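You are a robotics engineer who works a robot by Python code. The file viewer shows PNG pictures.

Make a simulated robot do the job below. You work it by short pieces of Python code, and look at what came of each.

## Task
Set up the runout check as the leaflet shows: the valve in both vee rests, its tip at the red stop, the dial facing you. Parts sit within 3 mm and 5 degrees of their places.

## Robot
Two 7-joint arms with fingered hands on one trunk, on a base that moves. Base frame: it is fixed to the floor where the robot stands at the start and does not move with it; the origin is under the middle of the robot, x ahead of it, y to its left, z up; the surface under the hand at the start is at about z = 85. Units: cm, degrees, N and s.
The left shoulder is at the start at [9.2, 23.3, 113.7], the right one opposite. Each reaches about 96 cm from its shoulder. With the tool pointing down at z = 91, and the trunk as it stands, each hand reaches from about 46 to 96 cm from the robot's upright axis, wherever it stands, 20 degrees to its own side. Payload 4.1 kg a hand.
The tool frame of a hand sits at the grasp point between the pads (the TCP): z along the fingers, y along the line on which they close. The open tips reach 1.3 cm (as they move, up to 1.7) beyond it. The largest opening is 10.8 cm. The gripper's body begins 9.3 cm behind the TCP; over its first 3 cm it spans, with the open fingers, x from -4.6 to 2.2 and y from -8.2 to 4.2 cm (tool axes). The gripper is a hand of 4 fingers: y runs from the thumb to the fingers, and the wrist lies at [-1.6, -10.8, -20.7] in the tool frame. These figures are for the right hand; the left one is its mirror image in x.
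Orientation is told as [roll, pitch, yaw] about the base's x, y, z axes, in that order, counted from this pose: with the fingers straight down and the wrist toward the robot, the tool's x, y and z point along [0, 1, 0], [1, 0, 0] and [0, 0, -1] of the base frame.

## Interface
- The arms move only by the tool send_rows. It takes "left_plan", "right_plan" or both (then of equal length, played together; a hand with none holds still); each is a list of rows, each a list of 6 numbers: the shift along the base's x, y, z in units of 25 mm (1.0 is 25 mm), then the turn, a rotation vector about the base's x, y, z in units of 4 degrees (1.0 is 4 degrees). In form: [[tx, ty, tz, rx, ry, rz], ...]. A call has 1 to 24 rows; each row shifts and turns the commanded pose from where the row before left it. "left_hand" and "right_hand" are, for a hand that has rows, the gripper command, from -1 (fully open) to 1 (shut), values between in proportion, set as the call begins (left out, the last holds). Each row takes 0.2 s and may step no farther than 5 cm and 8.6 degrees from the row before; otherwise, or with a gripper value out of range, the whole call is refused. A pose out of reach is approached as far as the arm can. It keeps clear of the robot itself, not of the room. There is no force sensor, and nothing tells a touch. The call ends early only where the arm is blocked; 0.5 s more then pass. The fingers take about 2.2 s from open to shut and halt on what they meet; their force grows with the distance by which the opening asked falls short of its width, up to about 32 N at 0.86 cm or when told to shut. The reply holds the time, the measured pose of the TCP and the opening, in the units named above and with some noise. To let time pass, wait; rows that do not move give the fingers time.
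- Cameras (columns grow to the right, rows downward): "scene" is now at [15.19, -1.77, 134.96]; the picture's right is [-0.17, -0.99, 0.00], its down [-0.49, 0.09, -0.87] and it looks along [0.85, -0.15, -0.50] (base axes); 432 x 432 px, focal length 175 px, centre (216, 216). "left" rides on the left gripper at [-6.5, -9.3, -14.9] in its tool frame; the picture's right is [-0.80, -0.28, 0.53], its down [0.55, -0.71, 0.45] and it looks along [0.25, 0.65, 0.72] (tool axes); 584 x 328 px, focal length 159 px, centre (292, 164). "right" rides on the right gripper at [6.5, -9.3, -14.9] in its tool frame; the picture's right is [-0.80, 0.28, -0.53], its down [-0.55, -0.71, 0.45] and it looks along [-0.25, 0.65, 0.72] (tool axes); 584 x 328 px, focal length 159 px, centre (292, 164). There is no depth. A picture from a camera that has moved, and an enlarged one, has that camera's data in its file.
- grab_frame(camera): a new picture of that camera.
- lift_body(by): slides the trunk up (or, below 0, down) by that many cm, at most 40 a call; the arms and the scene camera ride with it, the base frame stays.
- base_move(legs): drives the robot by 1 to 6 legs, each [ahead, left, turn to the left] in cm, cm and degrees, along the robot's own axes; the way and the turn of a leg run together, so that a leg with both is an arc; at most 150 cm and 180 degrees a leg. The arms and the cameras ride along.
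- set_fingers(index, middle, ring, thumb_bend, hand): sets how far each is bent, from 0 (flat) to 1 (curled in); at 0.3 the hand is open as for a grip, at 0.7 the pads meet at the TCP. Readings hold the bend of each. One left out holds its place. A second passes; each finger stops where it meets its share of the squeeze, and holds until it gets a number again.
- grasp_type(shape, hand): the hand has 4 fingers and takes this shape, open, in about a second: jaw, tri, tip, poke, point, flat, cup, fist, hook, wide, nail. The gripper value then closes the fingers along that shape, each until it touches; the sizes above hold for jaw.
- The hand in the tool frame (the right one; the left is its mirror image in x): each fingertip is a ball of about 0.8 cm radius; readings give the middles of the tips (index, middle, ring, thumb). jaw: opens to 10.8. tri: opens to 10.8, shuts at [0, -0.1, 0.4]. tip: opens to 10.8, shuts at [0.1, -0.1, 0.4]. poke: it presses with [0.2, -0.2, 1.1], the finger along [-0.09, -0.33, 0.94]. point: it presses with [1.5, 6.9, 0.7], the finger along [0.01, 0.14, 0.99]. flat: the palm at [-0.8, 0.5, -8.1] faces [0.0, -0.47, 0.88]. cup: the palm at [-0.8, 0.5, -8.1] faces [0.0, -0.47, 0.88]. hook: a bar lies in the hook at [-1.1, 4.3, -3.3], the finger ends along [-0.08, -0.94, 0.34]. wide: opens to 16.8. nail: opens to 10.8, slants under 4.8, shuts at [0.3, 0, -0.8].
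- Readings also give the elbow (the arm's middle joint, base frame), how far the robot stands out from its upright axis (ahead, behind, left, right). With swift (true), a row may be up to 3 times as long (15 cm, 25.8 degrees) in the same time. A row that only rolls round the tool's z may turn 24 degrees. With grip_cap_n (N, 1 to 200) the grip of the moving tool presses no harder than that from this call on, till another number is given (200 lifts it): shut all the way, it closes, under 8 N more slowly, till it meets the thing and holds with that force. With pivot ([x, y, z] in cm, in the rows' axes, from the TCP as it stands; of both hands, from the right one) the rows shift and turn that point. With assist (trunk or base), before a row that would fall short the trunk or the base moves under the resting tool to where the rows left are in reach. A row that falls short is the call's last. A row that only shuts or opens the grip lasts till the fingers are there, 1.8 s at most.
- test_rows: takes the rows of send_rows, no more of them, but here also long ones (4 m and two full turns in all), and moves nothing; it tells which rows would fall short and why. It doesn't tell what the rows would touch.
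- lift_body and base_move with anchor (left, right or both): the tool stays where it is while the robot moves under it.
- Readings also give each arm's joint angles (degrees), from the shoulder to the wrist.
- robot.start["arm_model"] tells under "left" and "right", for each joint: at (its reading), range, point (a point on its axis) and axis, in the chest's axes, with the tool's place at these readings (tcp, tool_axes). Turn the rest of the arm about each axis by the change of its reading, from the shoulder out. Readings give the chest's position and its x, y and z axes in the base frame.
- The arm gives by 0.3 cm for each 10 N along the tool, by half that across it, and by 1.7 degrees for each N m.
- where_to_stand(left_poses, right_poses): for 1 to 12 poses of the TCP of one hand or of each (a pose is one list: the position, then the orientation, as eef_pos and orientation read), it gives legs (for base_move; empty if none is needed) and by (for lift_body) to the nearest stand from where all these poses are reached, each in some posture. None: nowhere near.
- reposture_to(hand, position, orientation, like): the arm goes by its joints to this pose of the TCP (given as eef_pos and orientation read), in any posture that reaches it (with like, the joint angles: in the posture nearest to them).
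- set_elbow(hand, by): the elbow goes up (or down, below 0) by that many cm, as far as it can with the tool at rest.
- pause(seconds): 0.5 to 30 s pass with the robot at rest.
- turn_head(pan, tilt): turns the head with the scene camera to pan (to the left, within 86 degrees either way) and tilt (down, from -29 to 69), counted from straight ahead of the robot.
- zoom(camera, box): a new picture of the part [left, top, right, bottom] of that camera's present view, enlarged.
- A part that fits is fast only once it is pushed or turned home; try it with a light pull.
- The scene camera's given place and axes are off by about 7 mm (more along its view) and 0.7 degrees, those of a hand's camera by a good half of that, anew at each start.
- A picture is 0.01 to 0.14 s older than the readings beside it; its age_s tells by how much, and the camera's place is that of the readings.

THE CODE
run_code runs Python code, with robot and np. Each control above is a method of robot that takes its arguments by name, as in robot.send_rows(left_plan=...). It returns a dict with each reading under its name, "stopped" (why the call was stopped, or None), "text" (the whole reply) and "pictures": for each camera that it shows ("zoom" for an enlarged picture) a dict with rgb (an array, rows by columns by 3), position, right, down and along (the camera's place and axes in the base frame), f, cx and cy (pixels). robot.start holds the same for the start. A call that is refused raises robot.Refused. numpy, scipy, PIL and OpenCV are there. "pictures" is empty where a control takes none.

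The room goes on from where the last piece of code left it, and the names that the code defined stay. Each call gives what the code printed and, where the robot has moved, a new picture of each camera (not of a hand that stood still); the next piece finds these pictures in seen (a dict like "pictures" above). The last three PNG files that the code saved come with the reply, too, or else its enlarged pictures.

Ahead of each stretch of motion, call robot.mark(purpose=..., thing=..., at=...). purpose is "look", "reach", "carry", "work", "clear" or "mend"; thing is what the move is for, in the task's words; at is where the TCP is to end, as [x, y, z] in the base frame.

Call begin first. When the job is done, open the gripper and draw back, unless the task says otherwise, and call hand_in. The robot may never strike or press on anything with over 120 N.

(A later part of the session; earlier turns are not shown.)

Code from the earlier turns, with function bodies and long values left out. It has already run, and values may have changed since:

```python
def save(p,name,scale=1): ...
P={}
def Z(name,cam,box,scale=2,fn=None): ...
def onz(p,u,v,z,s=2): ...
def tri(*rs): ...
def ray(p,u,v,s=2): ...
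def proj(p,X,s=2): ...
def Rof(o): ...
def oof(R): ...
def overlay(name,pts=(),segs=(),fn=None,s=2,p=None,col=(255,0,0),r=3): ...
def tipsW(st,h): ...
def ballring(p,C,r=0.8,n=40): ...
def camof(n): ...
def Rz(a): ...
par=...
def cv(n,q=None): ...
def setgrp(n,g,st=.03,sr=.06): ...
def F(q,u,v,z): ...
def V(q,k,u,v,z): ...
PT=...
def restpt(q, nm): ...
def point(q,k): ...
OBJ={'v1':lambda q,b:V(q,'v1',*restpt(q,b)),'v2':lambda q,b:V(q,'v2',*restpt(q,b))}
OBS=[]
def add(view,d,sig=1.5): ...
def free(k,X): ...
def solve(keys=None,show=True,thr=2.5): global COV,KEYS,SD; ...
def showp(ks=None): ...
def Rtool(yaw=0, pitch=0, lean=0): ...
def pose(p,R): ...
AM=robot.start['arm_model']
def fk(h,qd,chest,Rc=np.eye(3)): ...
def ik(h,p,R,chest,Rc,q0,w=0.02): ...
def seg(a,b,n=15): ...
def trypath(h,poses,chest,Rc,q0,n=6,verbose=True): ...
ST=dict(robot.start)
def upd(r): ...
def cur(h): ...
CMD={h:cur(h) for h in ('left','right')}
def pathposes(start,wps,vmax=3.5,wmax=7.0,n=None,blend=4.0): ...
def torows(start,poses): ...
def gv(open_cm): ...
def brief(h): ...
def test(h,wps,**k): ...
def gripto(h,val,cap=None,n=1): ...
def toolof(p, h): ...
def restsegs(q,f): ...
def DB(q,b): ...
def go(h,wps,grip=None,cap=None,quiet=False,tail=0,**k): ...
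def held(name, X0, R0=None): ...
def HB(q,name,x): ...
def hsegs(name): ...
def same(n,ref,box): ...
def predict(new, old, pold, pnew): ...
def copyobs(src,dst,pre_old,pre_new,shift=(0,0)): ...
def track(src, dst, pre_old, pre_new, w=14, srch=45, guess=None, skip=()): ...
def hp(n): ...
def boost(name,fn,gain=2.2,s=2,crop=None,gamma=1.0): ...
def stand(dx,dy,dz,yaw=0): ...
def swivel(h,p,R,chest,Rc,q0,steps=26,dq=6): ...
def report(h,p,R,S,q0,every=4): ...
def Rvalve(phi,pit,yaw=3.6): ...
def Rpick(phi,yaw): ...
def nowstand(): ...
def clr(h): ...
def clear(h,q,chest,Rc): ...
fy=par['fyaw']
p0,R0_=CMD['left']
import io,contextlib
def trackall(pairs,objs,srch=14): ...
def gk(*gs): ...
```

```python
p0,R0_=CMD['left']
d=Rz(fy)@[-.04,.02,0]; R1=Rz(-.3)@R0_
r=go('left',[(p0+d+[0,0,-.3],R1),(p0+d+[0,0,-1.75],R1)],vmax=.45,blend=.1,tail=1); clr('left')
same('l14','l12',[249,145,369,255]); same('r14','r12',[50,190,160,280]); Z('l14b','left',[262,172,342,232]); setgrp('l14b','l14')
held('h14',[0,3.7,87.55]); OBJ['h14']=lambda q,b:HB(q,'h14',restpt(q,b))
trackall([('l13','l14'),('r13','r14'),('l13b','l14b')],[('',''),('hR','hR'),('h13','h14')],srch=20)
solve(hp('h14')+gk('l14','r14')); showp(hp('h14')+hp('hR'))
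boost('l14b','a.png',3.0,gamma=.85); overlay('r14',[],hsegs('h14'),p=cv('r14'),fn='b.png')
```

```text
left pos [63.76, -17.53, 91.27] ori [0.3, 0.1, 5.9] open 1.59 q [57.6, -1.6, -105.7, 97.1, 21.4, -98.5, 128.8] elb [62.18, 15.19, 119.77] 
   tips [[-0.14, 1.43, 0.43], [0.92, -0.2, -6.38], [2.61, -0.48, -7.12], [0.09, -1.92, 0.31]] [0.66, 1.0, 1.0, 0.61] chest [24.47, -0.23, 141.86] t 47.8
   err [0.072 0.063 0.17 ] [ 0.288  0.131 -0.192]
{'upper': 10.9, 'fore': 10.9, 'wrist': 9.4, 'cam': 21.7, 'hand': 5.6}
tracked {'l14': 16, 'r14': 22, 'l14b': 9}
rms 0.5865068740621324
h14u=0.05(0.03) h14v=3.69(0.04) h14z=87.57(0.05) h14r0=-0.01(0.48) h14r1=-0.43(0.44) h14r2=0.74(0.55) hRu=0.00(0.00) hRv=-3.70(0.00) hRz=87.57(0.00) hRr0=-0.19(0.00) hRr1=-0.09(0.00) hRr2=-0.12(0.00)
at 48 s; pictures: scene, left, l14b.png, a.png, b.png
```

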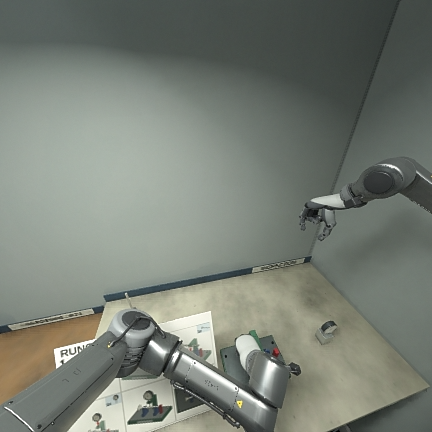

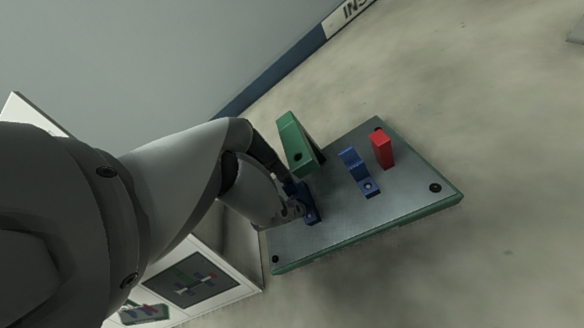

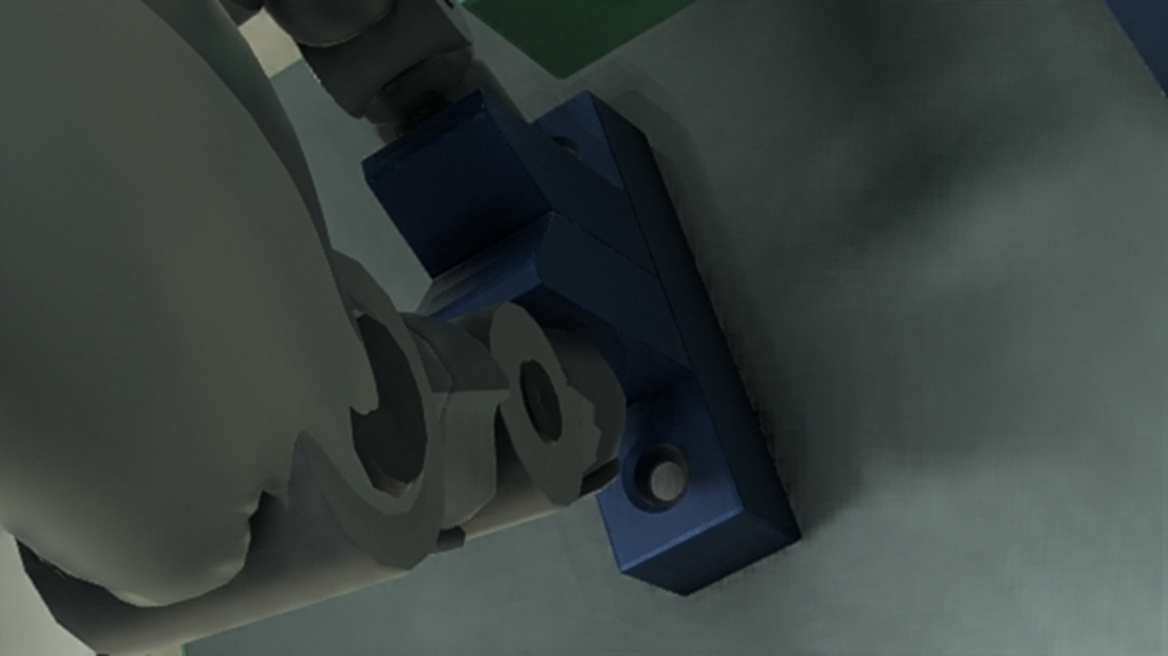

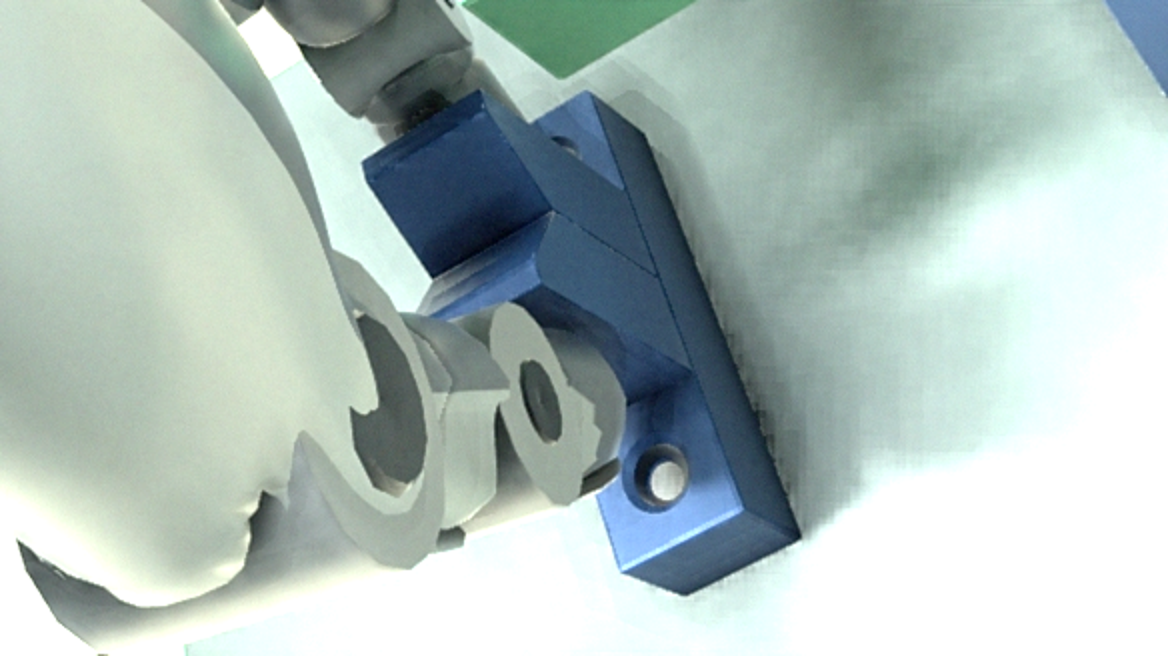

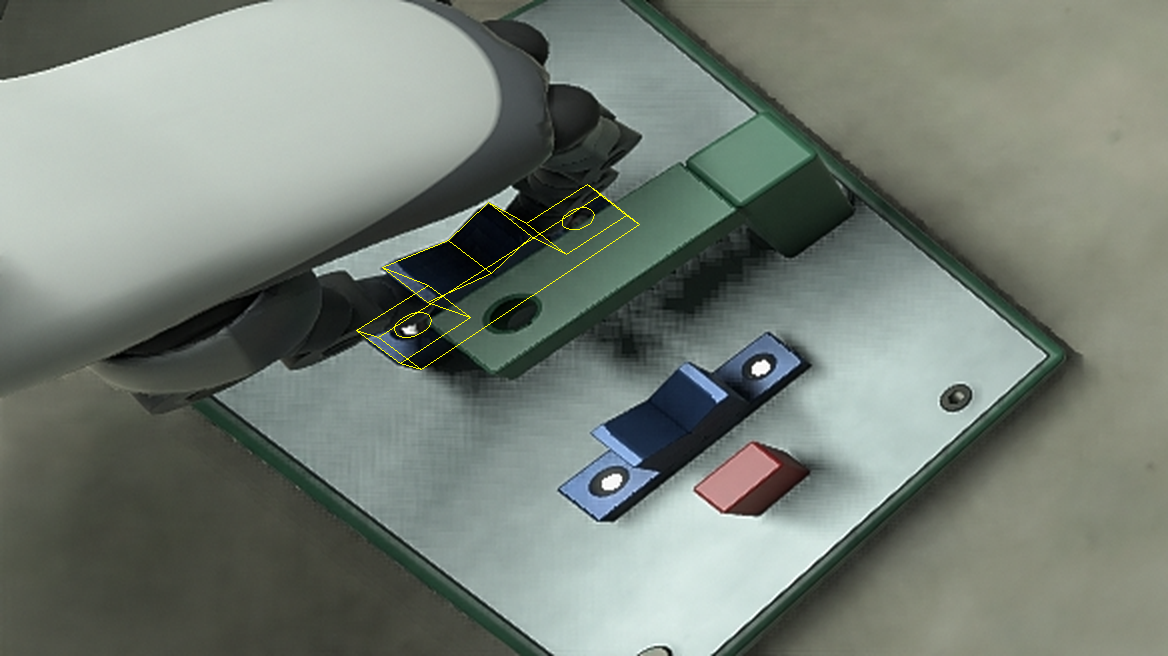

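```python
pt,Rt=toolof(P['r4'],'right')
for nm,a,b in [('thumbIP',(658,401),(474,268)),('thumbMCP',(743,415),(499,190)),('idxDIP',(722,167),(385,178)),('idxPIP',(795,66),(369,75))]:
    X,e=tri(ray(cv('r4'),*a),ray(cv('s4'),*b)); print(nm,Rt.T@(X-pt),e)
pt,Rt=toolof(P['right0'],'right')
for nm,a,b in [('thumbIP',(409,513),(536,659)),('thumbMCP',(489,418),(514,452)),('idxDIP',(483,128),(168,540)),('idxPIP',(521,101),(203,429))]:
    X,e=tri(ray(cv('r_rh'),*a),ray(cv('s_rh'),*b)); print('open',nm,Rt.T@(X-pt),e)
Z('s_rside','scene',[290,185,350,245],fn='a.png')
Z('l_self','left',[200,100,330,260],fn='b.png'); boost('l_self','b.png',2.0,gamma=.8)
showp(['zp','zpin','zarm','zarmb','aw','af','sv1','sv2','su','zs','H','hv','tl','W','vl','pvL','pvR'])
```

```text
thumbIP [ 1.011 -2.81  -2.153] [0.01, 0.01]
thumbMCP [ 1.367 -4.062 -5.456] [0.01, 0.01]
idxDIP [ 0.647  3.188 -0.638] [0.04, 0.04]
idxPIP [ 1.397  3.253 -4.022] [0.07, 0.07]
open thumbIP [ 0.44  -5.519 -1.948] [0.03, 0.03]
open thumbMCP [ 1.234 -4.591 -5.411] [0.03, 0.03]
open idxDIP [ 1.493  5.91  -1.126] [0.04, 0.04]
open idxPIP [ 1.765  4.764 -3.823] [0.0, 0.0]
zp=87.53(0.00) zpin=88.74(0.00) zarm=96.56(0.00) zarmb=95.02(0.00) aw=1.06(0.00) af=-1.08(0.00) sv1=-6.15(0.00) sv2=-7.26(0.00) su=0.76(0.00) zs=92.82(0.00) H=4.83(0.00) hv=3.95(0.00) tl=1.17(0.00) W=0.77(0.00) vl=12.97(0.00) pvL=3.72(0.00) pvR=-3.67(0.00)
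at 48 s; pictures: a.png, b.png
```

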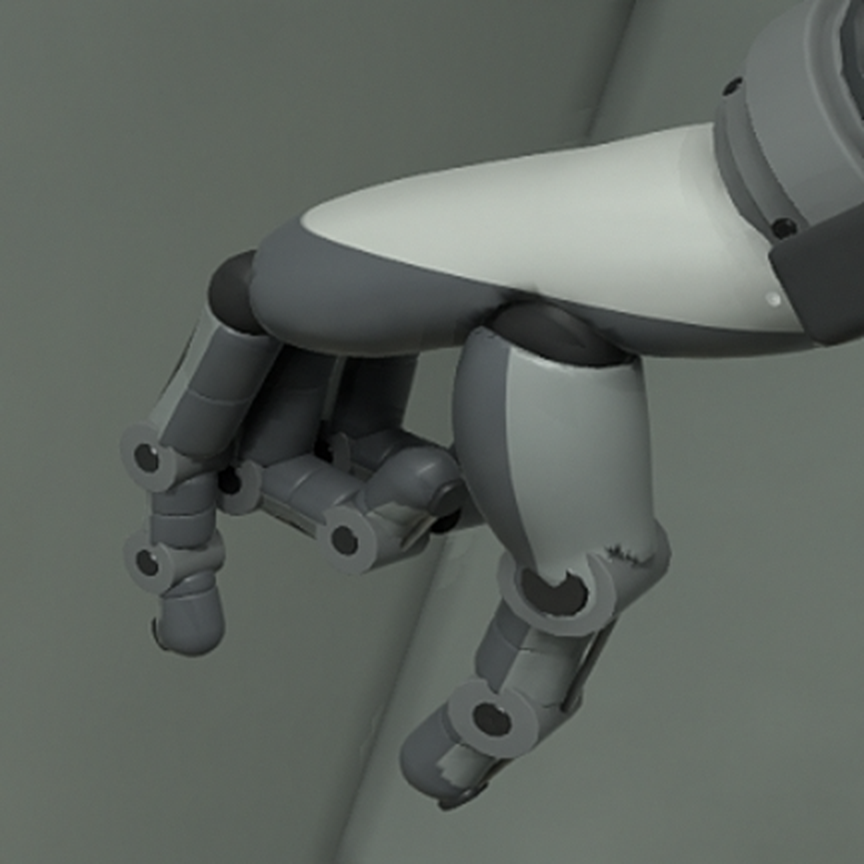

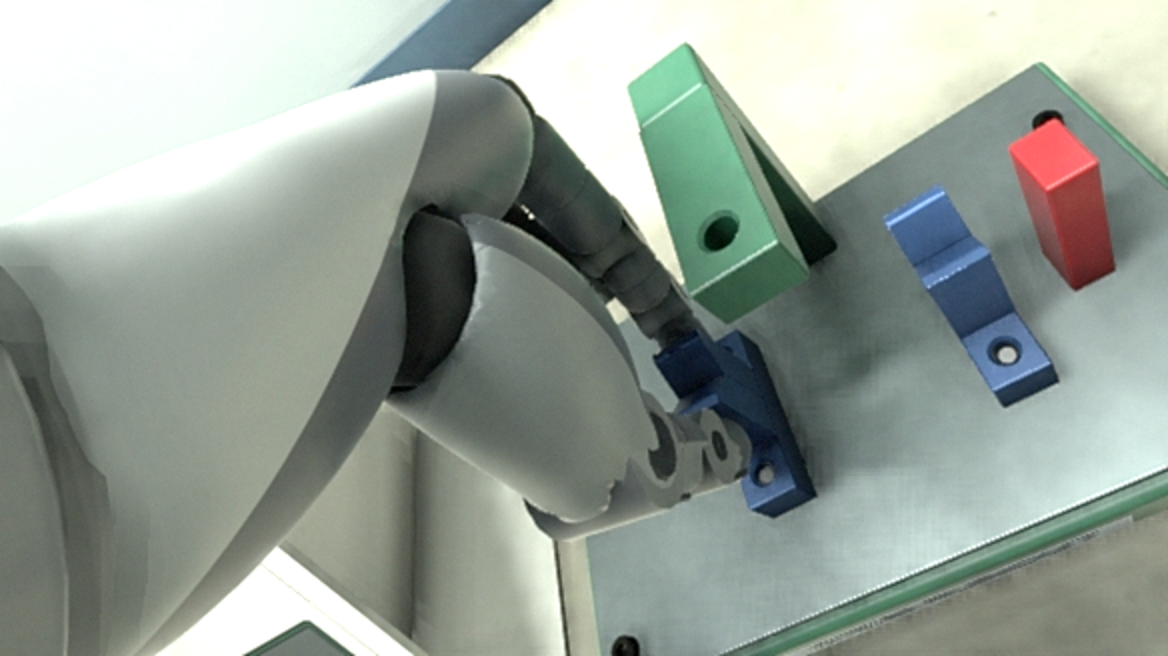

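```python
setgrp('s_rside','s9'); c=cv('s_rside'); pt,Rt=cur('right')
def onplane(uv,x):
    o,d=ray(c,*uv); o=Rt.T@(o-pt); d=Rt.T@d; return o+d*(x-o[0])/d[0]
for nm,uv,x in [('iMCP',(245,290),1.0),('iPIP',(147,457),1.45),('iDIP',(147,563),1.0),('itip',(192,628),0),('mPIP',(230,484),-.1),('mDIP',(346,541),-.1),('mtip',(425,478),-.9),('rPIP',(322,450),-1.9),('rDIP',(445,520),-1.9),('tIP',(492,719),.8),('tMCP',(553,597),1.3),('ttip',(437,765),-.3),('palm low',(350,357),1.5),('tCMC',(565,330),.3)]:
    print(nm,onplane(uv,x))
print(ST['right_fingertips'],ST['right_bend'])
```

```text
iMCP [ 1.     3.708 -8.252]
iPIP [ 1.45   4.576 -3.727]
iDIP [ 1.     4.153 -0.974]
itip [0.    3.26  0.613]
mPIP [-0.1    3.449 -3.195]
mDIP [-0.1    0.501 -3.317]
mtip [-0.9   -0.236 -5.096]
rPIP [-1.9    2.705 -4.006]
rDIP [-1.9   -0.394 -3.849]
tIP [ 0.8   -4.066 -1.806]
tMCP [ 1.3   -4.558 -5.252]
ttip [-0.3   -2.817  0.598]
palm low [ 1.5    0.723 -8.144]
tCMC [ 0.3   -2.519 -9.991]
[[0.0, 3.08, 0.34], [-0.87, -0.43, -5.07], [-2.69, -0.79, -6.01], [-0.32, -3.13, 0.13]] [0.53, 0.93, 0.95, 0.5]
at 48 s; pictures: none, as the robot has not moved
```

```python
def handcaps(h='left',op=0.,flat=False):
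    # capsules in the right hand's tool frame; op = extra opening of each side
    C=[('i',[.1,.85+op,.4],[.15,2.1+op*.85,-.9],.72),('i',[.15,2.1+op*.85,-.9],[.5,3.1+op*.45,-3.8],.8),('i',[.15,2.1+op*.85,-.9],[.15,2.1+op*.85,-.9],.95),('i',[.5,3.1+op*.45,-3.8],[.5,3.1+op*.45,-3.8],1.05),('i',[.5,3.1+op*.45,-3.8],[1,3.5,-8.3],.9),
       ('t',[.05,-.9-op,.3],[.05,-2.1-op*.75,-2.0],.78),('t',[.05,-2.1-op*.75,-2.0],[.05,-2.1-op*.75,-2.0],1.1),('t',[.05,-2.1-op*.75,-2.0],[.15,-3.8-op*.3,-5.3],.9),('t',[.15,-3.8-op*.3,-5.3],[.2,-2.8,-10],1.6),
       ('p',[1,3,-9.3],[-3.6,3,-9.6],1.5),('p',[.8,-2,-11.5],[-3.5,-2,-11.5],1.8)]
    if flat: C+=[('m',[-1,3.5,-8.3],[-1,11.4,-2.1],.9),('r',[-2.8,3.3,-8.6],[-3.2,11,-2.5],.9)]
    else: C+=[('m',[-1,3.5,-8.3],[-1,3.3,-3.4],.9),('m',[-1,3.3,-3.4],[-1,.35,-3.55],.9),('m',[-1,.35,-3.55],[-.9,-.4,-5.1],.8),('r',[-2.8,3.3,-8.6],[-2.8,2.55,-4.25],.9),('r',[-2.8,2.55,-4.25],[-2.8,-.55,-4.1],.9)]
    sx=1 if h=='right' else -1; pts=[];rad=[];nm=[]
    for n,a,b,r_ in C:
        k=1 if a==b else 9
        for x in seg(np.array(a,float),np.array(b,float),k): pts.append(x*[sx,1,1]); rad.append(r_); nm.append(n)
    return np.array(pts),np.array(rad),np.array(nm)
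ZS=87.55+3.95+.566
BOX={'arm':([-1.08,-1.06,95.02],[6.55,1.06,96.56]),'post':([4.4,-1.06,87.5],[6.55,1.06,96.56]),'stop':([-.76,-7.26,87.5],[.76,-6.15,92.82]),'plate':([-6,-10,80],[7,12,87.55])}
for s_,v in(('R',-3.7),('L',3.7)):
    BOX['tow'+s_]=([-1.17,v-.77,87.5],[1.17,v+.77,92.38]); BOX['foot'+s_]=([-2.77,v-.77,87.5],[2.77,v+.77,89.1])
def boxd(X,b): 
    lo,hi=map(np.array,b); d=np.maximum(lo-X,X-hi); return np.linalg.norm(np.maximum(d,0),axis=1)+np.minimum(d.max(1),0)
PIN=np.array([-.08,0,.3])
def hclear(h,pinch,Rf,op=0,flat=False):
    pts,rad,nm=handcaps(h,op,flat); X=np.array(pinch)+(pts-PIN)@Rf.T; out={}
    for k,b in BOX.items():
        d=boxd(X,b)-rad; i=d.argmin(); out[k]=(round(float(d[i]),2),str(nm[i]))
    return out
def worst(o): k=min(o,key=lambda k:o[k][0]); return o[k][0],k,o[k][1]
for h,flat in (('left',False),('left',True),('right',False)):
  print(h,'flat' if flat else 'curled')
  for phi in (15,25,35,45,55,65):
    row=[]
    for pit in (0,15,30):
        Rf=Rvalve(phi,pit,0); best=None
        for v in np.arange(-2.2,1.6,.1):
            a=worst(hclear(h,[0,v,ZS],Rf,0,flat)); b=worst(hclear(h,[-1,v,ZS+.95],Rf,0,flat)); m=min(a,b)
            if best is None or m[0]>best[0][0]: best=(m,round(v,1))
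        row.append(f'pit{pit}: v={best[1]:.1f} {best[0]}')
    print('  phi',phi,' | '.join(row))
```

```text
left curled
  phi 15 pit0: v=-2.2 (-0.4, 'arm', 'r') | pit15: v=-2.2 (-0.48, 'arm', 'r') | pit30: v=-2.2 (-0.24, 'arm', 'r')
  phi 25 pit0: v=-2.1 (-0.13, 'arm', 'r') | pit15: v=-2.1 (-0.2, 'arm', 'r') | pit30: v=-1.9 (-0.03, 'arm', 'r')
  phi 35 pit0: v=-1.6 (0.14, 'arm', 'r') | pit15: v=-1.6 (0.09, 'arm', 'r') | pit30: v=-1.5 (0.22, 'arm', 'r')
  phi 45 pit0: v=-1.1 (0.39, 'arm', 'r') | pit15: v=-1.2 (0.26, 'towR', 't') | pit30: v=-1.3 (0.22, 'arm', 'i')
  phi 55 pit0: v=-0.4 (0.44, 'towR', 't') | pit15: v=-1.0 (0.19, 'towR', 't') | pit30: v=-1.1 (0.18, 'towR', 't')
  phi 65 pit0: v=0.3 (0.51, 'arm', 'r') | pit15: v=-0.3 (0.14, 'arm', 'i') | pit30: v=-1.0 (0.05, 'towR', 't')
left flat
  phi 15 pit0: v=-1.7 (0.36, 'towR', 't') | pit15: v=-1.8 (0.22, 'arm', 'i') | pit30: v=-1.8 (0.17, 'arm', 'i')
  phi 25 pit0: v=-1.5 (0.43, 'arm', 'i') | pit15: v=-1.6 (0.24, 'arm', 'i') | pit30: v=-1.7 (0.2, 'towR', 't')
  phi 35 pit0: v=-1.3 (0.45, 'towR', 't') | pit15: v=-1.4 (0.27, 'arm', 'i') | pit30: v=-1.5 (0.22, 'towR', 't')
  phi 45 pit0: v=-1.0 (0.5, 'towR', 't') | pit15: v=-1.2 (0.26, 'towR', 't') | pit30: v=-1.3 (0.22, 'arm', 'i')
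  phi 55 pit0: v=-0.3 (0.45, 'arm', 'i') | pit15: v=-1.0 (0.19, 'towR', 't') | pit30: v=-1.1 (0.18, 'towR', 't')
  phi 65 pit0: v=0.4 (0.58, 'arm', 'i') | pit15: v=-0.3 (0.14, 'arm', 'i') | pit30: v=-1.0 (0.05, 'towR', 't')
right curled
  phi 15 pit0: v=-1.9 (0.23, 'arm', 'i') | pit15: v=-2.0 (0.12, 'arm', 'i') | pit30: v=-2.0 (0.08, 'arm', 'i')
  phi 25 pit0: v=-1.7 (0.3, 'arm', 'i') | pit15: v=-1.8 (0.14, 'arm', 'i') | pit30: v=-1.9 (0.11, 'towR', 't')
  phi 35 pit0: v=-1.5 (0.34, 'arm', 'i') | pit15: v=-1.6 (0.16, 'arm', 'i') | pit30: v=-1.7 (0.13, 'stop', 'r')
  phi 45 pit0: v=-0.5 (-0.15, 'stop', 'r') | pit15: v=-0.7 (-0.41, 'stop', 'r') | pit30: v=-0.8 (-0.53, 'stop', 'r')
  phi 55 pit0: v=-0.1 (-0.11, 'towR', 'r') | pit15: v=-0.3 (-0.33, 'arm', 'i') | pit30: v=-0.6 (-0.57, 'stop', 'r')
  phi 65 pit0: v=-0.4 (-0.44, 'towR', 'm') | pit15: v=-0.3 (-0.36, 'towR', 'm') | pit30: v=-0.5 (-0.44, 'stop', 'r')
at 48 s; pictures: none, as the robot has not moved
```

```python
for phi in (50,55,60,65,70,75):
    row=[]
    for pit in (-15,-8,0,6):
        Rf=Rvalve(phi,pit,0); best=None
        for v in np.arange(-2.2,2.2,.1):
            a=worst(hclear('left',[0,v,ZS],Rf,0)); b=worst(hclear('left',[-1,v,ZS+.95],Rf,0)); m=min(a,b)
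            if best is None or m[0]>best[0][0]: best=(m,round(v,1))
        row.append(f'pit{pit}: v={best[1]:.1f} {best[0]}')
    print('  phi',phi,' | '.join(row))
Dp=F(par,0,-.4,ZS)
for phi in (45,55,65):
    print(phi,robot.where_to_stand(left_poses=[pose(Dp,Rvalve(phi,0)),pose(Dp+[-6,0,8],Rvalve(phi,0))])['text'].replace('\n',' '))
rg=np.array(AM['left']['range'])
for S_ in [(24,0,30,0),(24,0,15,0),(24,-10,20,0),(15,-10,20,0),(15,-10,10,0),(24,0,25,-20),(15,-5,20,-20),(15,-5,20,-35),(8,-10,15,-15)]:
  for phi in (55,):
    S=stand(*S_); L=swivel('left',Dp,Rvalve(phi,0),*S,[50,-10,-100,70,20,-100,100])
    print(S_,phi,len(L))
    for q in L[::6]:
        J=fk('left',q,*S)[2]; print('     ',np.round(q).astype(int),'margin',int(np.minimum(q-rg[:,0],rg[:,1]-q).min()),'elb',np.round(J[3]).astype(int),'wr',np.round(J[5]).astype(int),{k:round(v) for k,v in clear('left',q,*S).items()})
```

```text
phi 50 pit-15: v=-0.8 (0.43, 'arm', 'r') | pit-8: v=-0.9 (0.52, 'towR', 'i') | pit0: v=-0.8 (0.46, 'towR', 't') | pit6: v=-0.9 (0.37, 'towR', 't')
  phi 55 pit-15: v=-0.5 (0.48, 'towR', 'i') | pit-8: v=-0.5 (0.5, 'towR', 't') | pit0: v=-0.4 (0.44, 'towR', 't') | pit6: v=-0.6 (0.31, 'towR', 't')
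  phi 60 pit-15: v=-0.1 (0.48, 'towR', 'i') | pit-8: v=-0.1 (0.51, 'towR', 't') | pit0: v=-0.1 (0.43, 'towR', 't') | pit6: v=-0.2 (0.32, 'arm', 'i')
  phi 65 pit-15: v=0.3 (0.42, 'towR', 'i') | pit-8: v=0.2 (0.53, 'towR', 't') | pit0: v=0.3 (0.51, 'arm', 'r') | pit6: v=0.2 (0.39, 'arm', 'i')
  phi 70 pit-15: v=0.6 (0.3, 'towR', 'i') | pit-8: v=0.6 (0.53, 'towR', 'i') | pit0: v=0.5 (0.56, 'towR', 't') | pit6: v=0.5 (0.49, 'arm', 'i')
  phi 75 pit-15: v=1.4 (0.08, 'towR', 'i') | pit-8: v=0.5 (0.26, 'towR', 'i') | pit0: v=0.6 (0.54, 'towR', 'i') | pit6: v=0.7 (0.59, 'arm', 'i')
45 legs: [[0.0, -15.0, 0.0]] by: -10.0
55 legs: [[0.0, -22.5, 0.0]] by: 0.0
65 legs: [[0.0, -22.5, 0.0]] by: -10.0
(24, 0, 30, 0) 55 0
(24, 0, 15, 0) 55 0
(24, -10, 20, 0) 55 0
(15, -10, 20, 0) 55 4
      [  94  -21 -119   70   79 -105   97] margin 2 elb [ 53 -12 127] wr [ 54 -38 105] {'upper': 24, 'fore': 23, 'wrist': 21, 'cam': 32, 'hand': 12}
(15, -10, 10, 0) 55 8
      [ 123  -21 -122   82  103  -90   97] margin 2 elb [ 49 -16 131] wr [ 54 -38 105] {'upper': 31, 'fore': 29, 'wrist': 21, 'cam': 32, 'hand': 12}
      [ 106  -13 -109   83   84 -110   98] margin 5 elb [ 55 -10 125] wr [ 54 -38 105] {'upper': 21, 'fore': 21, 'wrist': 21, 'cam': 32, 'hand': 12}
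(24, 0, 25, -20) 55 4
      [  87  -21 -123   65   92 -107  109] margin 2 elb [ 59 -13 128] wr [ 54 -38 105] {'upper': 21, 'fore': 21, 'wrist': 21, 'cam': 32, 'hand': 12}
(15, -5, 20, -20) 55 12
      [ 110  -21 -142   78  116  -81  102] margin 2 elb [ 49 -21 134] wr [ 54 -38 105] {'upper': 35, 'fore': 31, 'wrist': 21, 'cam': 32, 'hand': 12}
      [  99  -10 -127   79   97  -97  107] margin 13 elb [ 56 -16 131] wr [ 54 -38 105] {'upper': 27, 'fore': 26, 'wrist': 21, 'cam': 32, 'hand': 12}
(15, -5, 20, -35) 55 13
      [ 108   -7 -145   93  115  -76  113] margin 2 elb [ 52 -26 137] wr [ 54 -38 105] {'upper': 35, 'fore': 33, 'wrist': 21, 'cam': 32, 'hand': 12}
      [  98    6 -131   95  101  -92  119] margin 15 elb [ 60 -21 134] wr [ 54 -38 105] {'upper': 29, 'fore': 28, 'wrist': 21, 'cam': 32, 'hand': 12}
      [  84   16 -113   96   85 -113  120] margin 2 elb [ 66 -15 127] wr [ 54 -38 105] {'upper': 19, 'fore': 19, 'wrist': 21, 'cam': 32, 'hand': 12}
(8, -10, 15, -15) 55 14
      [ 116  -17 -145   82  114  -75   96] margin 2 elb [ 44 -22 134] wr [ 54 -38 105] {'upper': 38, 'fore': 33, 'wrist': 21, 'cam': 32, 'hand': 12}
      [ 106   -6 -131   83   96  -91  100] margin 16 elb [ 50 -17 132] wr [ 54 -38 105] {'upper': 30, 'fore': 29, 'wrist': 21, 'cam': 32, 'hand': 12}
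      [  92    3 -114   83   77 -110   99] margin 4 elb [ 55 -11 125] wr [ 54 -38 105] {'upper': 21, 'fore': 21, 'wrist': 21, 'cam': 32, 'hand': 12}
at 48 s; pictures: scene
```

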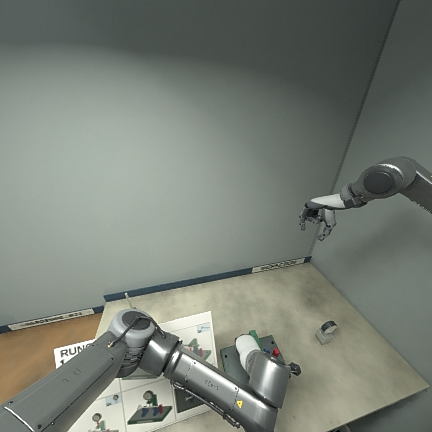

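```python
PHI,PIT=55,-4
S=nowstand(); vb=np.array([par['vx'],par['vy'],par['zt']])
GT=5.55  # pinch from the tip
def tcp_for(pinch,R): return np.array(pinch)-R@PIN
for yw in (-5,-20,-35):
    RC=Rpick(PHI,yw); pC=tcp_for(vb+[0,0,par['vl']-GT],RC)
    print('yaw',yw,pC); report('left',pC,RC,S,[35,51,-54,76,99,-20,15],every=3)
RC=Rpick(PHI,-15); pC=tcp_for(vb+[0,0,par['vl']-GT],RC)
p0,R0_=CMD['left']
W=[(p0+[0,0,12],R0_),([72,-21,116],Rtool(-12)),([88,2,124],Rpick(75,-20)),(pC+[0,0,22],RC)]
q=trypath('left',W,*S,ST['left_joint angles'],n=10)
r=test('left',W,vmax=4,blend=4)
```

```text
yaw -5 [93.565 28.071 92.729]
    [ 61  53 -94  68 162 -13 -30] elb [ 61  47 134] wr [ 84  42 109] {'upper': 26, 'fore': 12, 'wrist': 16, 'cam': 15, 'hand': 15}
    [ 59  54 -91  70 151 -11 -21] elb [ 61  48 133] wr [ 84  42 109] {'upper': 26, 'fore': 12, 'wrist': 16, 'cam': 15, 'hand': 15}
    [ 57  55 -88  73 138 -10 -10] elb [ 60  49 132] wr [ 84  42 109] {'upper': 25, 'fore': 12, 'wrist': 16, 'cam': 15, 'hand': 15}
    [ 54  55 -85  75 124 -10   1] elb [ 59  49 131] wr [ 84  42 109] {'upper': 25, 'fore': 12, 'wrist': 16, 'cam': 15, 'hand': 15}
    [ 50  55 -80  76 111 -11  11] elb [ 58  50 130] wr [ 84  42 109] {'upper': 25, 'fore': 12, 'wrist': 16, 'cam': 15, 'hand': 15}
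    [ 45  54 -71  77  99 -15  18] elb [ 56  50 127] wr [ 84  42 109] {'upper': 24, 'fore': 11, 'wrist': 16, 'cam': 15, 'hand': 15}
    [ 38  51 -59  77  90 -22  19] elb [ 54  50 124] wr [ 84  42 109] {'upper': 23, 'fore': 10, 'wrist': 16, 'cam': 15, 'hand': 15}
    [ 33  47 -46  77  83 -30  18] elb [ 52  48 121] wr [ 84  42 109] {'upper': 22, 'fore': 9, 'wrist': 16, 'cam': 15, 'hand': 15}
    [ 28  42 -34  76  76 -38  15] elb [ 51  46 118] wr [ 84  42 109] {'upper': 21, 'fore': 8, 'wrist': 16, 'cam': 15, 'hand': 15}
    [ 25  35 -22  75  69 -46  11] elb [ 50  44 115] wr [ 84  42 109] {'upper': 19, 'fore': 7, 'wrist': 16, 'cam': 15, 'hand': 15}
    [ 24  28 -11  75  62 -54   7] elb [ 50  40 112] wr [ 84  42 109] {'upper': 17, 'fore': 5, 'wrist': 16, 'cam': 15, 'hand': 15}
    [ 24  21   1  74  55 -62   1] elb [ 50  36 111] wr [ 84  42 109] {'upper': 15, 'fore': 3, 'wrist': 16, 'cam': 15, 'hand': 15}
    [ 26  14  12  73  47 -69  -5] elb [ 51  32 110] wr [ 84  42 109] {'upper': 14, 'fore': 1, 'wrist': 16, 'cam': 15, 'hand': 15}
    [ 29   7  23  72  39 -74 -11] elb [ 53  28 110] wr [ 84  42 109] {'upper': 13, 'fore': 1, 'wrist': 16, 'cam': 15, 'hand': 15}
    [ 33   2  35  70  31 -79 -18] elb [ 55  25 111] wr [ 84  42 109] {'upper': 12, 'fore': 1, 'wrist': 16, 'cam': 15, 'hand': 15}
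yaw -20 [93.626 28.058 92.729]
    [ 60  48 -90  52 162 -34 -42] elb [ 63  45 132] wr [ 88  44 109] {'upper': 22, 'fore': 14, 'wrist': 21, 'cam': 17, 'hand': 15}
    [ 57  49 -83  54 153 -34 -37] elb [ 62  45 131] wr [ 88  44 109] {'upper': 22, 'fore': 13, 'wrist': 21, 'cam': 17, 'hand': 15}
    [ 53  49 -74  57 140 -35 -30] elb [ 60  46 129] wr [ 88  44 109] {'upper': 21, 'fore': 13, 'wrist': 21, 'cam': 17, 'hand': 15}
    [ 48  48 -65  59 127 -37 -23] elb [ 59  47 127] wr [ 88  44 109] {'upper': 21, 'fore': 12, 'wrist': 21, 'cam': 17, 'hand': 15}
    [ 43  46 -54  61 115 -40 -18] elb [ 58  47 125] wr [ 88  44 109] {'upper': 20, 'fore': 11, 'wrist': 21, 'cam': 17, 'hand': 15}
    [ 39  43 -43  62 104 -45 -15] elb [ 56  46 122] wr [ 88  44 109] {'upper': 19, 'fore': 10, 'wrist': 21, 'cam': 17, 'hand': 15}
    [ 35  39 -31  62  93 -52 -13] elb [ 55  44 119] wr [ 88  44 109] {'upper': 17, 'fore': 9, 'wrist': 21, 'cam': 17, 'hand': 15}
    [ 33  34 -20  62  83 -58 -13] elb [ 55  42 117] wr [ 88  44 109] {'upper': 16, 'fore': 7, 'wrist': 21, 'cam': 17, 'hand': 15}
    [ 32  28  -8  61  73 -65 -15] elb [ 55  39 115] wr [ 88  44 109] {'upper': 14, 'fore': 5, 'wrist': 21, 'cam': 17, 'hand': 15}
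    [ 32  22   4  60  64 -72 -18] elb [ 55  36 114] wr [ 88  44 109] {'upper': 13, 'fore': 3, 'wrist': 21, 'cam': 17, 'hand': 15}
    [ 34  16  15  59  54 -78 -23] elb [ 56  33 114] wr [ 88  44 109] {'upper': 12, 'fore': 1, 'wrist': 21, 'cam': 17, 'hand': 15}
    [ 37  11  27  57  43 -82 -28] elb [ 57  30 114] wr [ 88  44 109] {'upper': 11, 'fore': 0, 'wrist': 21, 'cam': 17, 'hand': 15}
    [ 41   7  39  55  33 -86 -33] elb [ 59  27 115] wr [ 88  44 109] {'upper': 10, 'fore': 1, 'wrist': 21, 'cam': 17, 'hand': 15}
    [ 45   4  51  53  23 -88 -39] elb [ 61  25 117] wr [ 88  44 109] {'upper': 10, 'fore': 3, 'wrist': 21, 'cam': 17, 'hand': 15}
yaw -35 [93.681 28.029 92.729]
    [ 61  33 -89  20 162 -63 -55] elb [ 66  36 128] wr [ 92  45 109] {'upper': 17, 'fore': 12, 'wrist': 25, 'cam': 19, 'hand': 16}
    [ 59  36 -78  26 151 -61 -52] elb [ 65  38 128] wr [ 92  45 109] {'upper': 17, 'fore': 12, 'wrist': 25, 'cam': 19, 'hand': 16}
    [ 56  37 -67  30 139 -60 -48] elb [ 64  39 127] wr [ 92  45 109] {'upper': 16, 'fore': 12, 'wrist': 25, 'cam': 19, 'hand': 16}
    [ 53  37 -56  34 126 -61 -43] elb [ 63  40 126] wr [ 92  45 109] {'upper': 16, 'fore': 11, 'wrist': 25, 'cam': 19, 'hand': 16}
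    [ 50  36 -44  36 114 -64 -40] elb [ 62  40 124] wr [ 92  45 109] {'upper': 15, 'fore': 10, 'wrist': 25, 'cam': 19, 'hand': 16}
    [ 47  33 -32  38 102 -67 -38] elb [ 62  39 123] wr [ 92  45 109] {'upper': 13, 'fore': 9, 'wrist': 25, 'cam': 19, 'hand': 16}
    [ 45  30 -19  38  90 -72 -37] elb [ 61  38 121] wr [ 92  45 109] {'upper': 12, 'fore': 7, 'wrist': 25, 'cam': 19, 'hand': 16}
    [ 44  26  -7  37  78 -76 -38] elb [ 61  36 121] wr [ 92  45 109] {'upper': 11, 'fore': 6, 'wrist': 25, 'cam': 19, 'hand': 16}
    [ 45  22   5  36  67 -80 -40] elb [ 62  35 120] wr [ 92  45 109] {'upper': 11, 'fore': 6, 'wrist': 25, 'cam': 19, 'hand': 16}
    [ 47  19  17  34  55 -83 -43] elb [ 63  33 120] wr [ 92  45 109] {'upper': 11, 'fore': 6, 'wrist': 25, 'cam': 19, 'hand': 16}
    [ 49  17  30  31  43 -85 -47] elb [ 64  32 121] wr [ 92  45 109] {'upper': 11, 'fore': 7, 'wrist': 25, 'cam': 19, 'hand': 16}
    [ 53  16  42  27  32 -85 -51] elb [ 65  31 123] wr [ 92  45 109] {'upper': 12, 'fore': 8, 'wrist': 25, 'cam': 19, 'hand': 16}
    [ 56  16  54  22  20 -84 -54] elb [ 66  31 124] wr [ 92  45 109] {'upper': 13, 'fore': 9, 'wrist': 25, 'cam': 19, 'hand': 16}
    [ 59  18  64  14  10 -81 -57] elb [ 66  32 126] wr [ 92  45 109] {'upper': 15, 'fore': 11, 'wrist': 25, 'cam': 19, 'hand': 16}
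[ 63.688 -17.593 103.1  ] err 0.0/0.0 [  64.    0.  -94.  110.   28. -111.  126.] elb [ 65.  15. 124.] wr [ 53. -17. 124.] {'upper': 11.0, 'fore': 11.0, 'wrist': 9.5, 'cam': 22.1, 'hand': 5.6}
[ 72. -21. 116.] err 0.0/0.0 [ 78.   7. -80. 110.  39. -99. 102.] elb [ 70.  16. 134.] wr [ 62. -17. 137.] {'upper': 13.6, 'fore': 13.6, 'wrist': 11.9, 'cam': 25.5, 'hand': 6.4}
[ 88.   2. 124.] err 0.0/0.0 [ 69.  47. -62. 116.  56. -66.  69.] elb [ 66.  43. 138.] wr [ 80.  12. 144.] {'upper': 22.2, 'fore': 22.2, 'wrist': 16.8, 'cam': 24.5, 'hand': 7.8}
[ 93.606  28.064 114.729] err 0.0/0.0 [ 47.  65. -48.  93.  98. -43.  22.] elb [ 54.  54. 134.] wr [ 87.  44. 131.] {'upper': 27.1, 'fore': 24.2, 'wrist': 26.4, 'cam': 25.3, 'hand': 16.8}
23 every row is in reach
left fingertips at the last pose, as now bent (base frame): [[95.0, 27.5, 114.5], [94.7, 32.5, 119.5], [94.9, 34.4, 119.1], [91.9, 28.6, 114.5]]
at 48 s; pictures: scene
```

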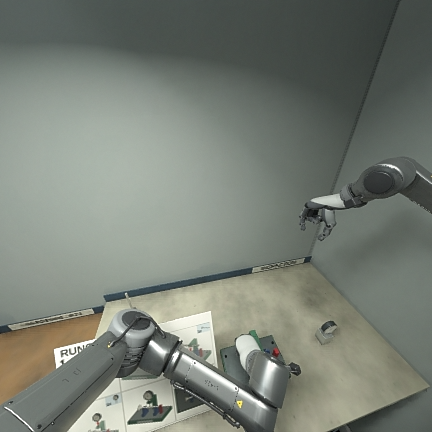

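```python
YC=-20; RC=Rpick(PHI,YC); pC=tcp_for(vb+[0,0,par['vl']-GT],RC)
robot.mark(purpose='clear',thing='far vee rest',at=[72,-21,116])
p0,R0_=CMD['left']
r=go('left',[(p0+[0,0,.15],R0_)],grip=gv(4.5),n=3,tail=1,quiet=True)
p0,R0_=CMD['left']
r=go('left',[(p0+[0,0,11],R0_),([72,-21,116],Rtool(-12))],vmax=3.8,blend=3); clr('left')
W=[([88,2,124],Rpick(75,-22)),(pC+[0,0,18],RC)]
q=trypath('left',W,*nowstand(),ST['left_joint angles'],n=10)
c_=clear('left',q,*nowstand())
if c_['fore']>15 and not r.get('stopped'):
    robot.mark(purpose='reach',thing='valve',at=[float(a) for a in pC])
    r=go('left',W,vmax=4,blend=5); clr('left')
trypath('left',[(pC,RC)],*nowstand(),ST['left_joint angles'])
Z('s15f','scene',[218,325,295,402]); setgrp('s15f','s15',.08,.1)
```

```text
left pos [72.14, -20.83, 116.07] ori [0.0, 0.2, -12.0] open 4.67 q [86.5, 9.6, -86.4, 112.6, 44.8, -92.9, 110.4] elb [70.82, 16.08, 139.39] 
   tips [[-0.05, 2.99, 0.37], [0.81, -0.42, -5.12], [2.72, -0.66, -5.87], [0.33, -3.09, 0.35]] [0.53, 0.93, 0.95, 0.53] chest [24.68, -0.4, 141.9] t 52.5
   err [0.14 0.17 0.07] [ 0.042  0.196 -0.   ]
{'upper': 27.8, 'fore': 26.8, 'wrist': 18.2, 'cam': 28.9, 'hand': 12.1}
[ 88.   2. 124.] err 0.0/0.0 [ 78.  52. -75. 116.  59. -55.  73.] elb [ 66.  43. 144.] wr [ 81.  12. 144.] {'upper': 28.1, 'fore': 27.0, 'wrist': 16.8, 'cam': 24.5, 'hand': 7.6}
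[ 93.626  28.058 110.729] err 0.0/0.0 [ 53.  65. -60.  86. 113. -39.   6.] elb [ 56.  53. 136.] wr [ 88.  44. 127.] {'upper': 32.1, 'fore': 23.0, 'wrist': 25.2, 'cam': 22.9, 'hand': 16.6}
left pos [93.97, 28.35, 110.67] ori [-35.2, -0.2, -20.0] open 4.67 q [55.2, 66.0, -62.9, 87.1, 115.4, -37.3, 4.6] elb [55.91, 53.72, 137.06] 
   tips [[-0.05, 2.99, 0.37], [0.81, -0.42, -5.12], [2.72, -0.66, -5.87], [0.33, -3.09, 0.35]] [0.53, 0.93, 0.95, 0.53] chest [24.69, -0.01, 141.92] t 56.2
   err [ 0.344  0.292 -0.059] [-0.256 -0.12  -0.   ]
{'upper': 33.1, 'fore': 23.6, 'wrist': 25.3, 'cam': 22.9, 'hand': 17.8}
[93.626 28.058 92.729] err 0.0/0.0 [ 45.  47. -57.  62. 118. -39. -18.] elb [ 58.  47. 125.] wr [ 88.  44. 109.] {'upper': 20.3, 'fore': 11.8, 'wrist': 20.5, 'cam': 16.7, 'hand': 15.1}
at 56 s; pictures: scene, left, s15f.png
```

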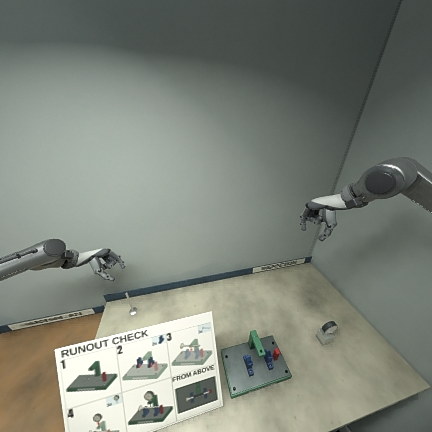

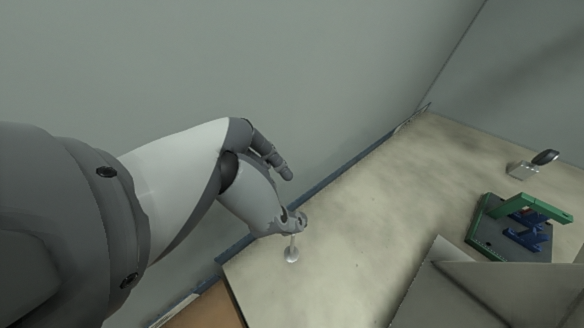

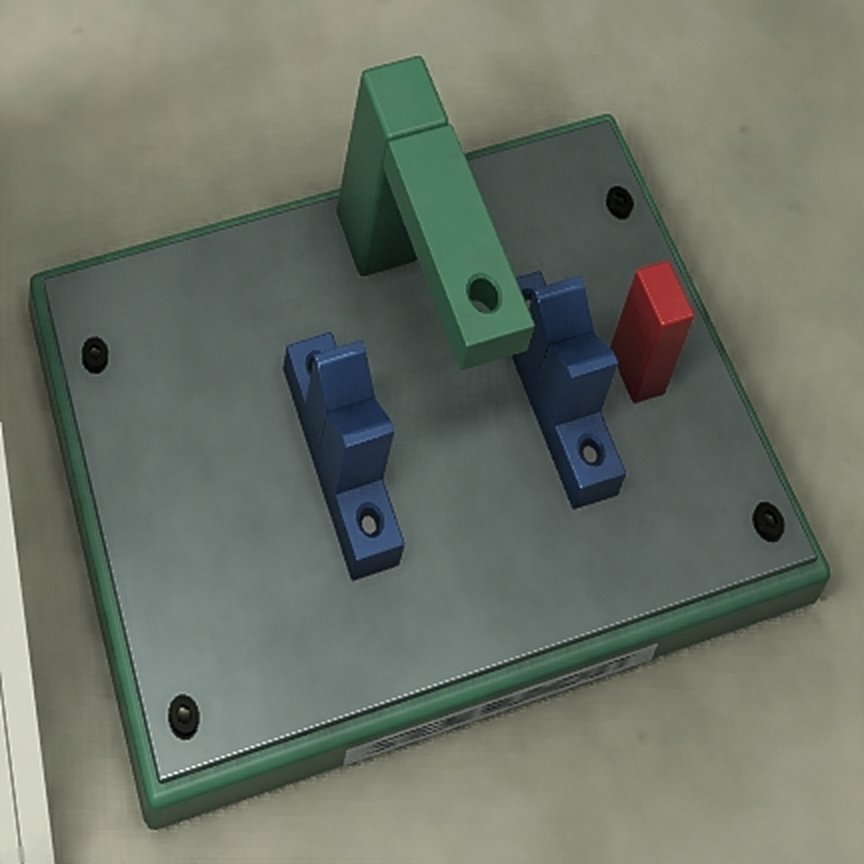

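```python
Z('s15v','scene',[100,265,172,337]); setgrp('s15v','s15')
print('valve in scene view, predicted',proj(cv('s15v'),point(par,'va:tip')),proj(cv('s15v'),point(par,'va:head')))
r=go('left',[(pC+[-.25,-.2,8],RC)],vmax=3.2,tail=1); clr('left')
Z('l16v','left',[250,160,340,290]); Z('s16v','scene',[100,265,172,337]); Z('r16v','right',[80,5,160,90])
setgrp('l16v','l16',.08,.1); setgrp('s16v','s16',.08,.1); setgrp('r16v','r16',.08,.1)
def circ(C,axis,r,n=30):
    axis=np.array(axis,float); a=np.cross(axis,[.3,.2,.9]); a/=np.linalg.norm(a); b=np.cross(axis,a); t=np.linspace(0,2*np.pi,n)
    return np.array(C)+r*(np.outer(np.cos(t),a)+np.outer(np.sin(t),b))
def vsegs(tip,d):  # d: unit vector from tip to head
    tip=np.array(tip);d=np.array(d); return [circ(tip,d,.4),circ(tip+d*(par['vl']-.2),d,1.8),[tip,tip+d*par['vl']]]
for n in ['l16v','s16v','r16v']:
    overlay(n,[],vsegs(point(par,'va:tip'),[0,0,-1])+[ballring(cv(n),c) for c in tipsW(ST,'left')[[0,3]]],p=cv(n))
```

```text
valve in scene view, predicted [315.91  338.157] [398.577 551.222]
left pos [93.84, 28.12, 100.8] ori [-35.1, 0.0, -20.2] open 4.67 q [48.5, 57.3, -61.3, 76.7, 115.9, -35.9, -5.7] elb [57.15, 51.17, 131.02] 
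   tips [[-0.05, 2.99, 0.37], [0.81, -0.42, -5.12], [2.72, -0.66, -5.87], [0.33, -3.09, 0.35]] [0.53, 0.93, 0.95, 0.53] chest [24.7, -0.06, 141.88] t 58.4
   err [0.464 0.262 0.071] [-0.094  0.034 -0.2  ]
{'upper': 26.7, 'fore': 16.9, 'wrist': 21.6, 'cam': 17.9, 'hand': 16.1}
at 58 s; pictures: scene, left, l16v.png, s16v.png, r16v.png
```

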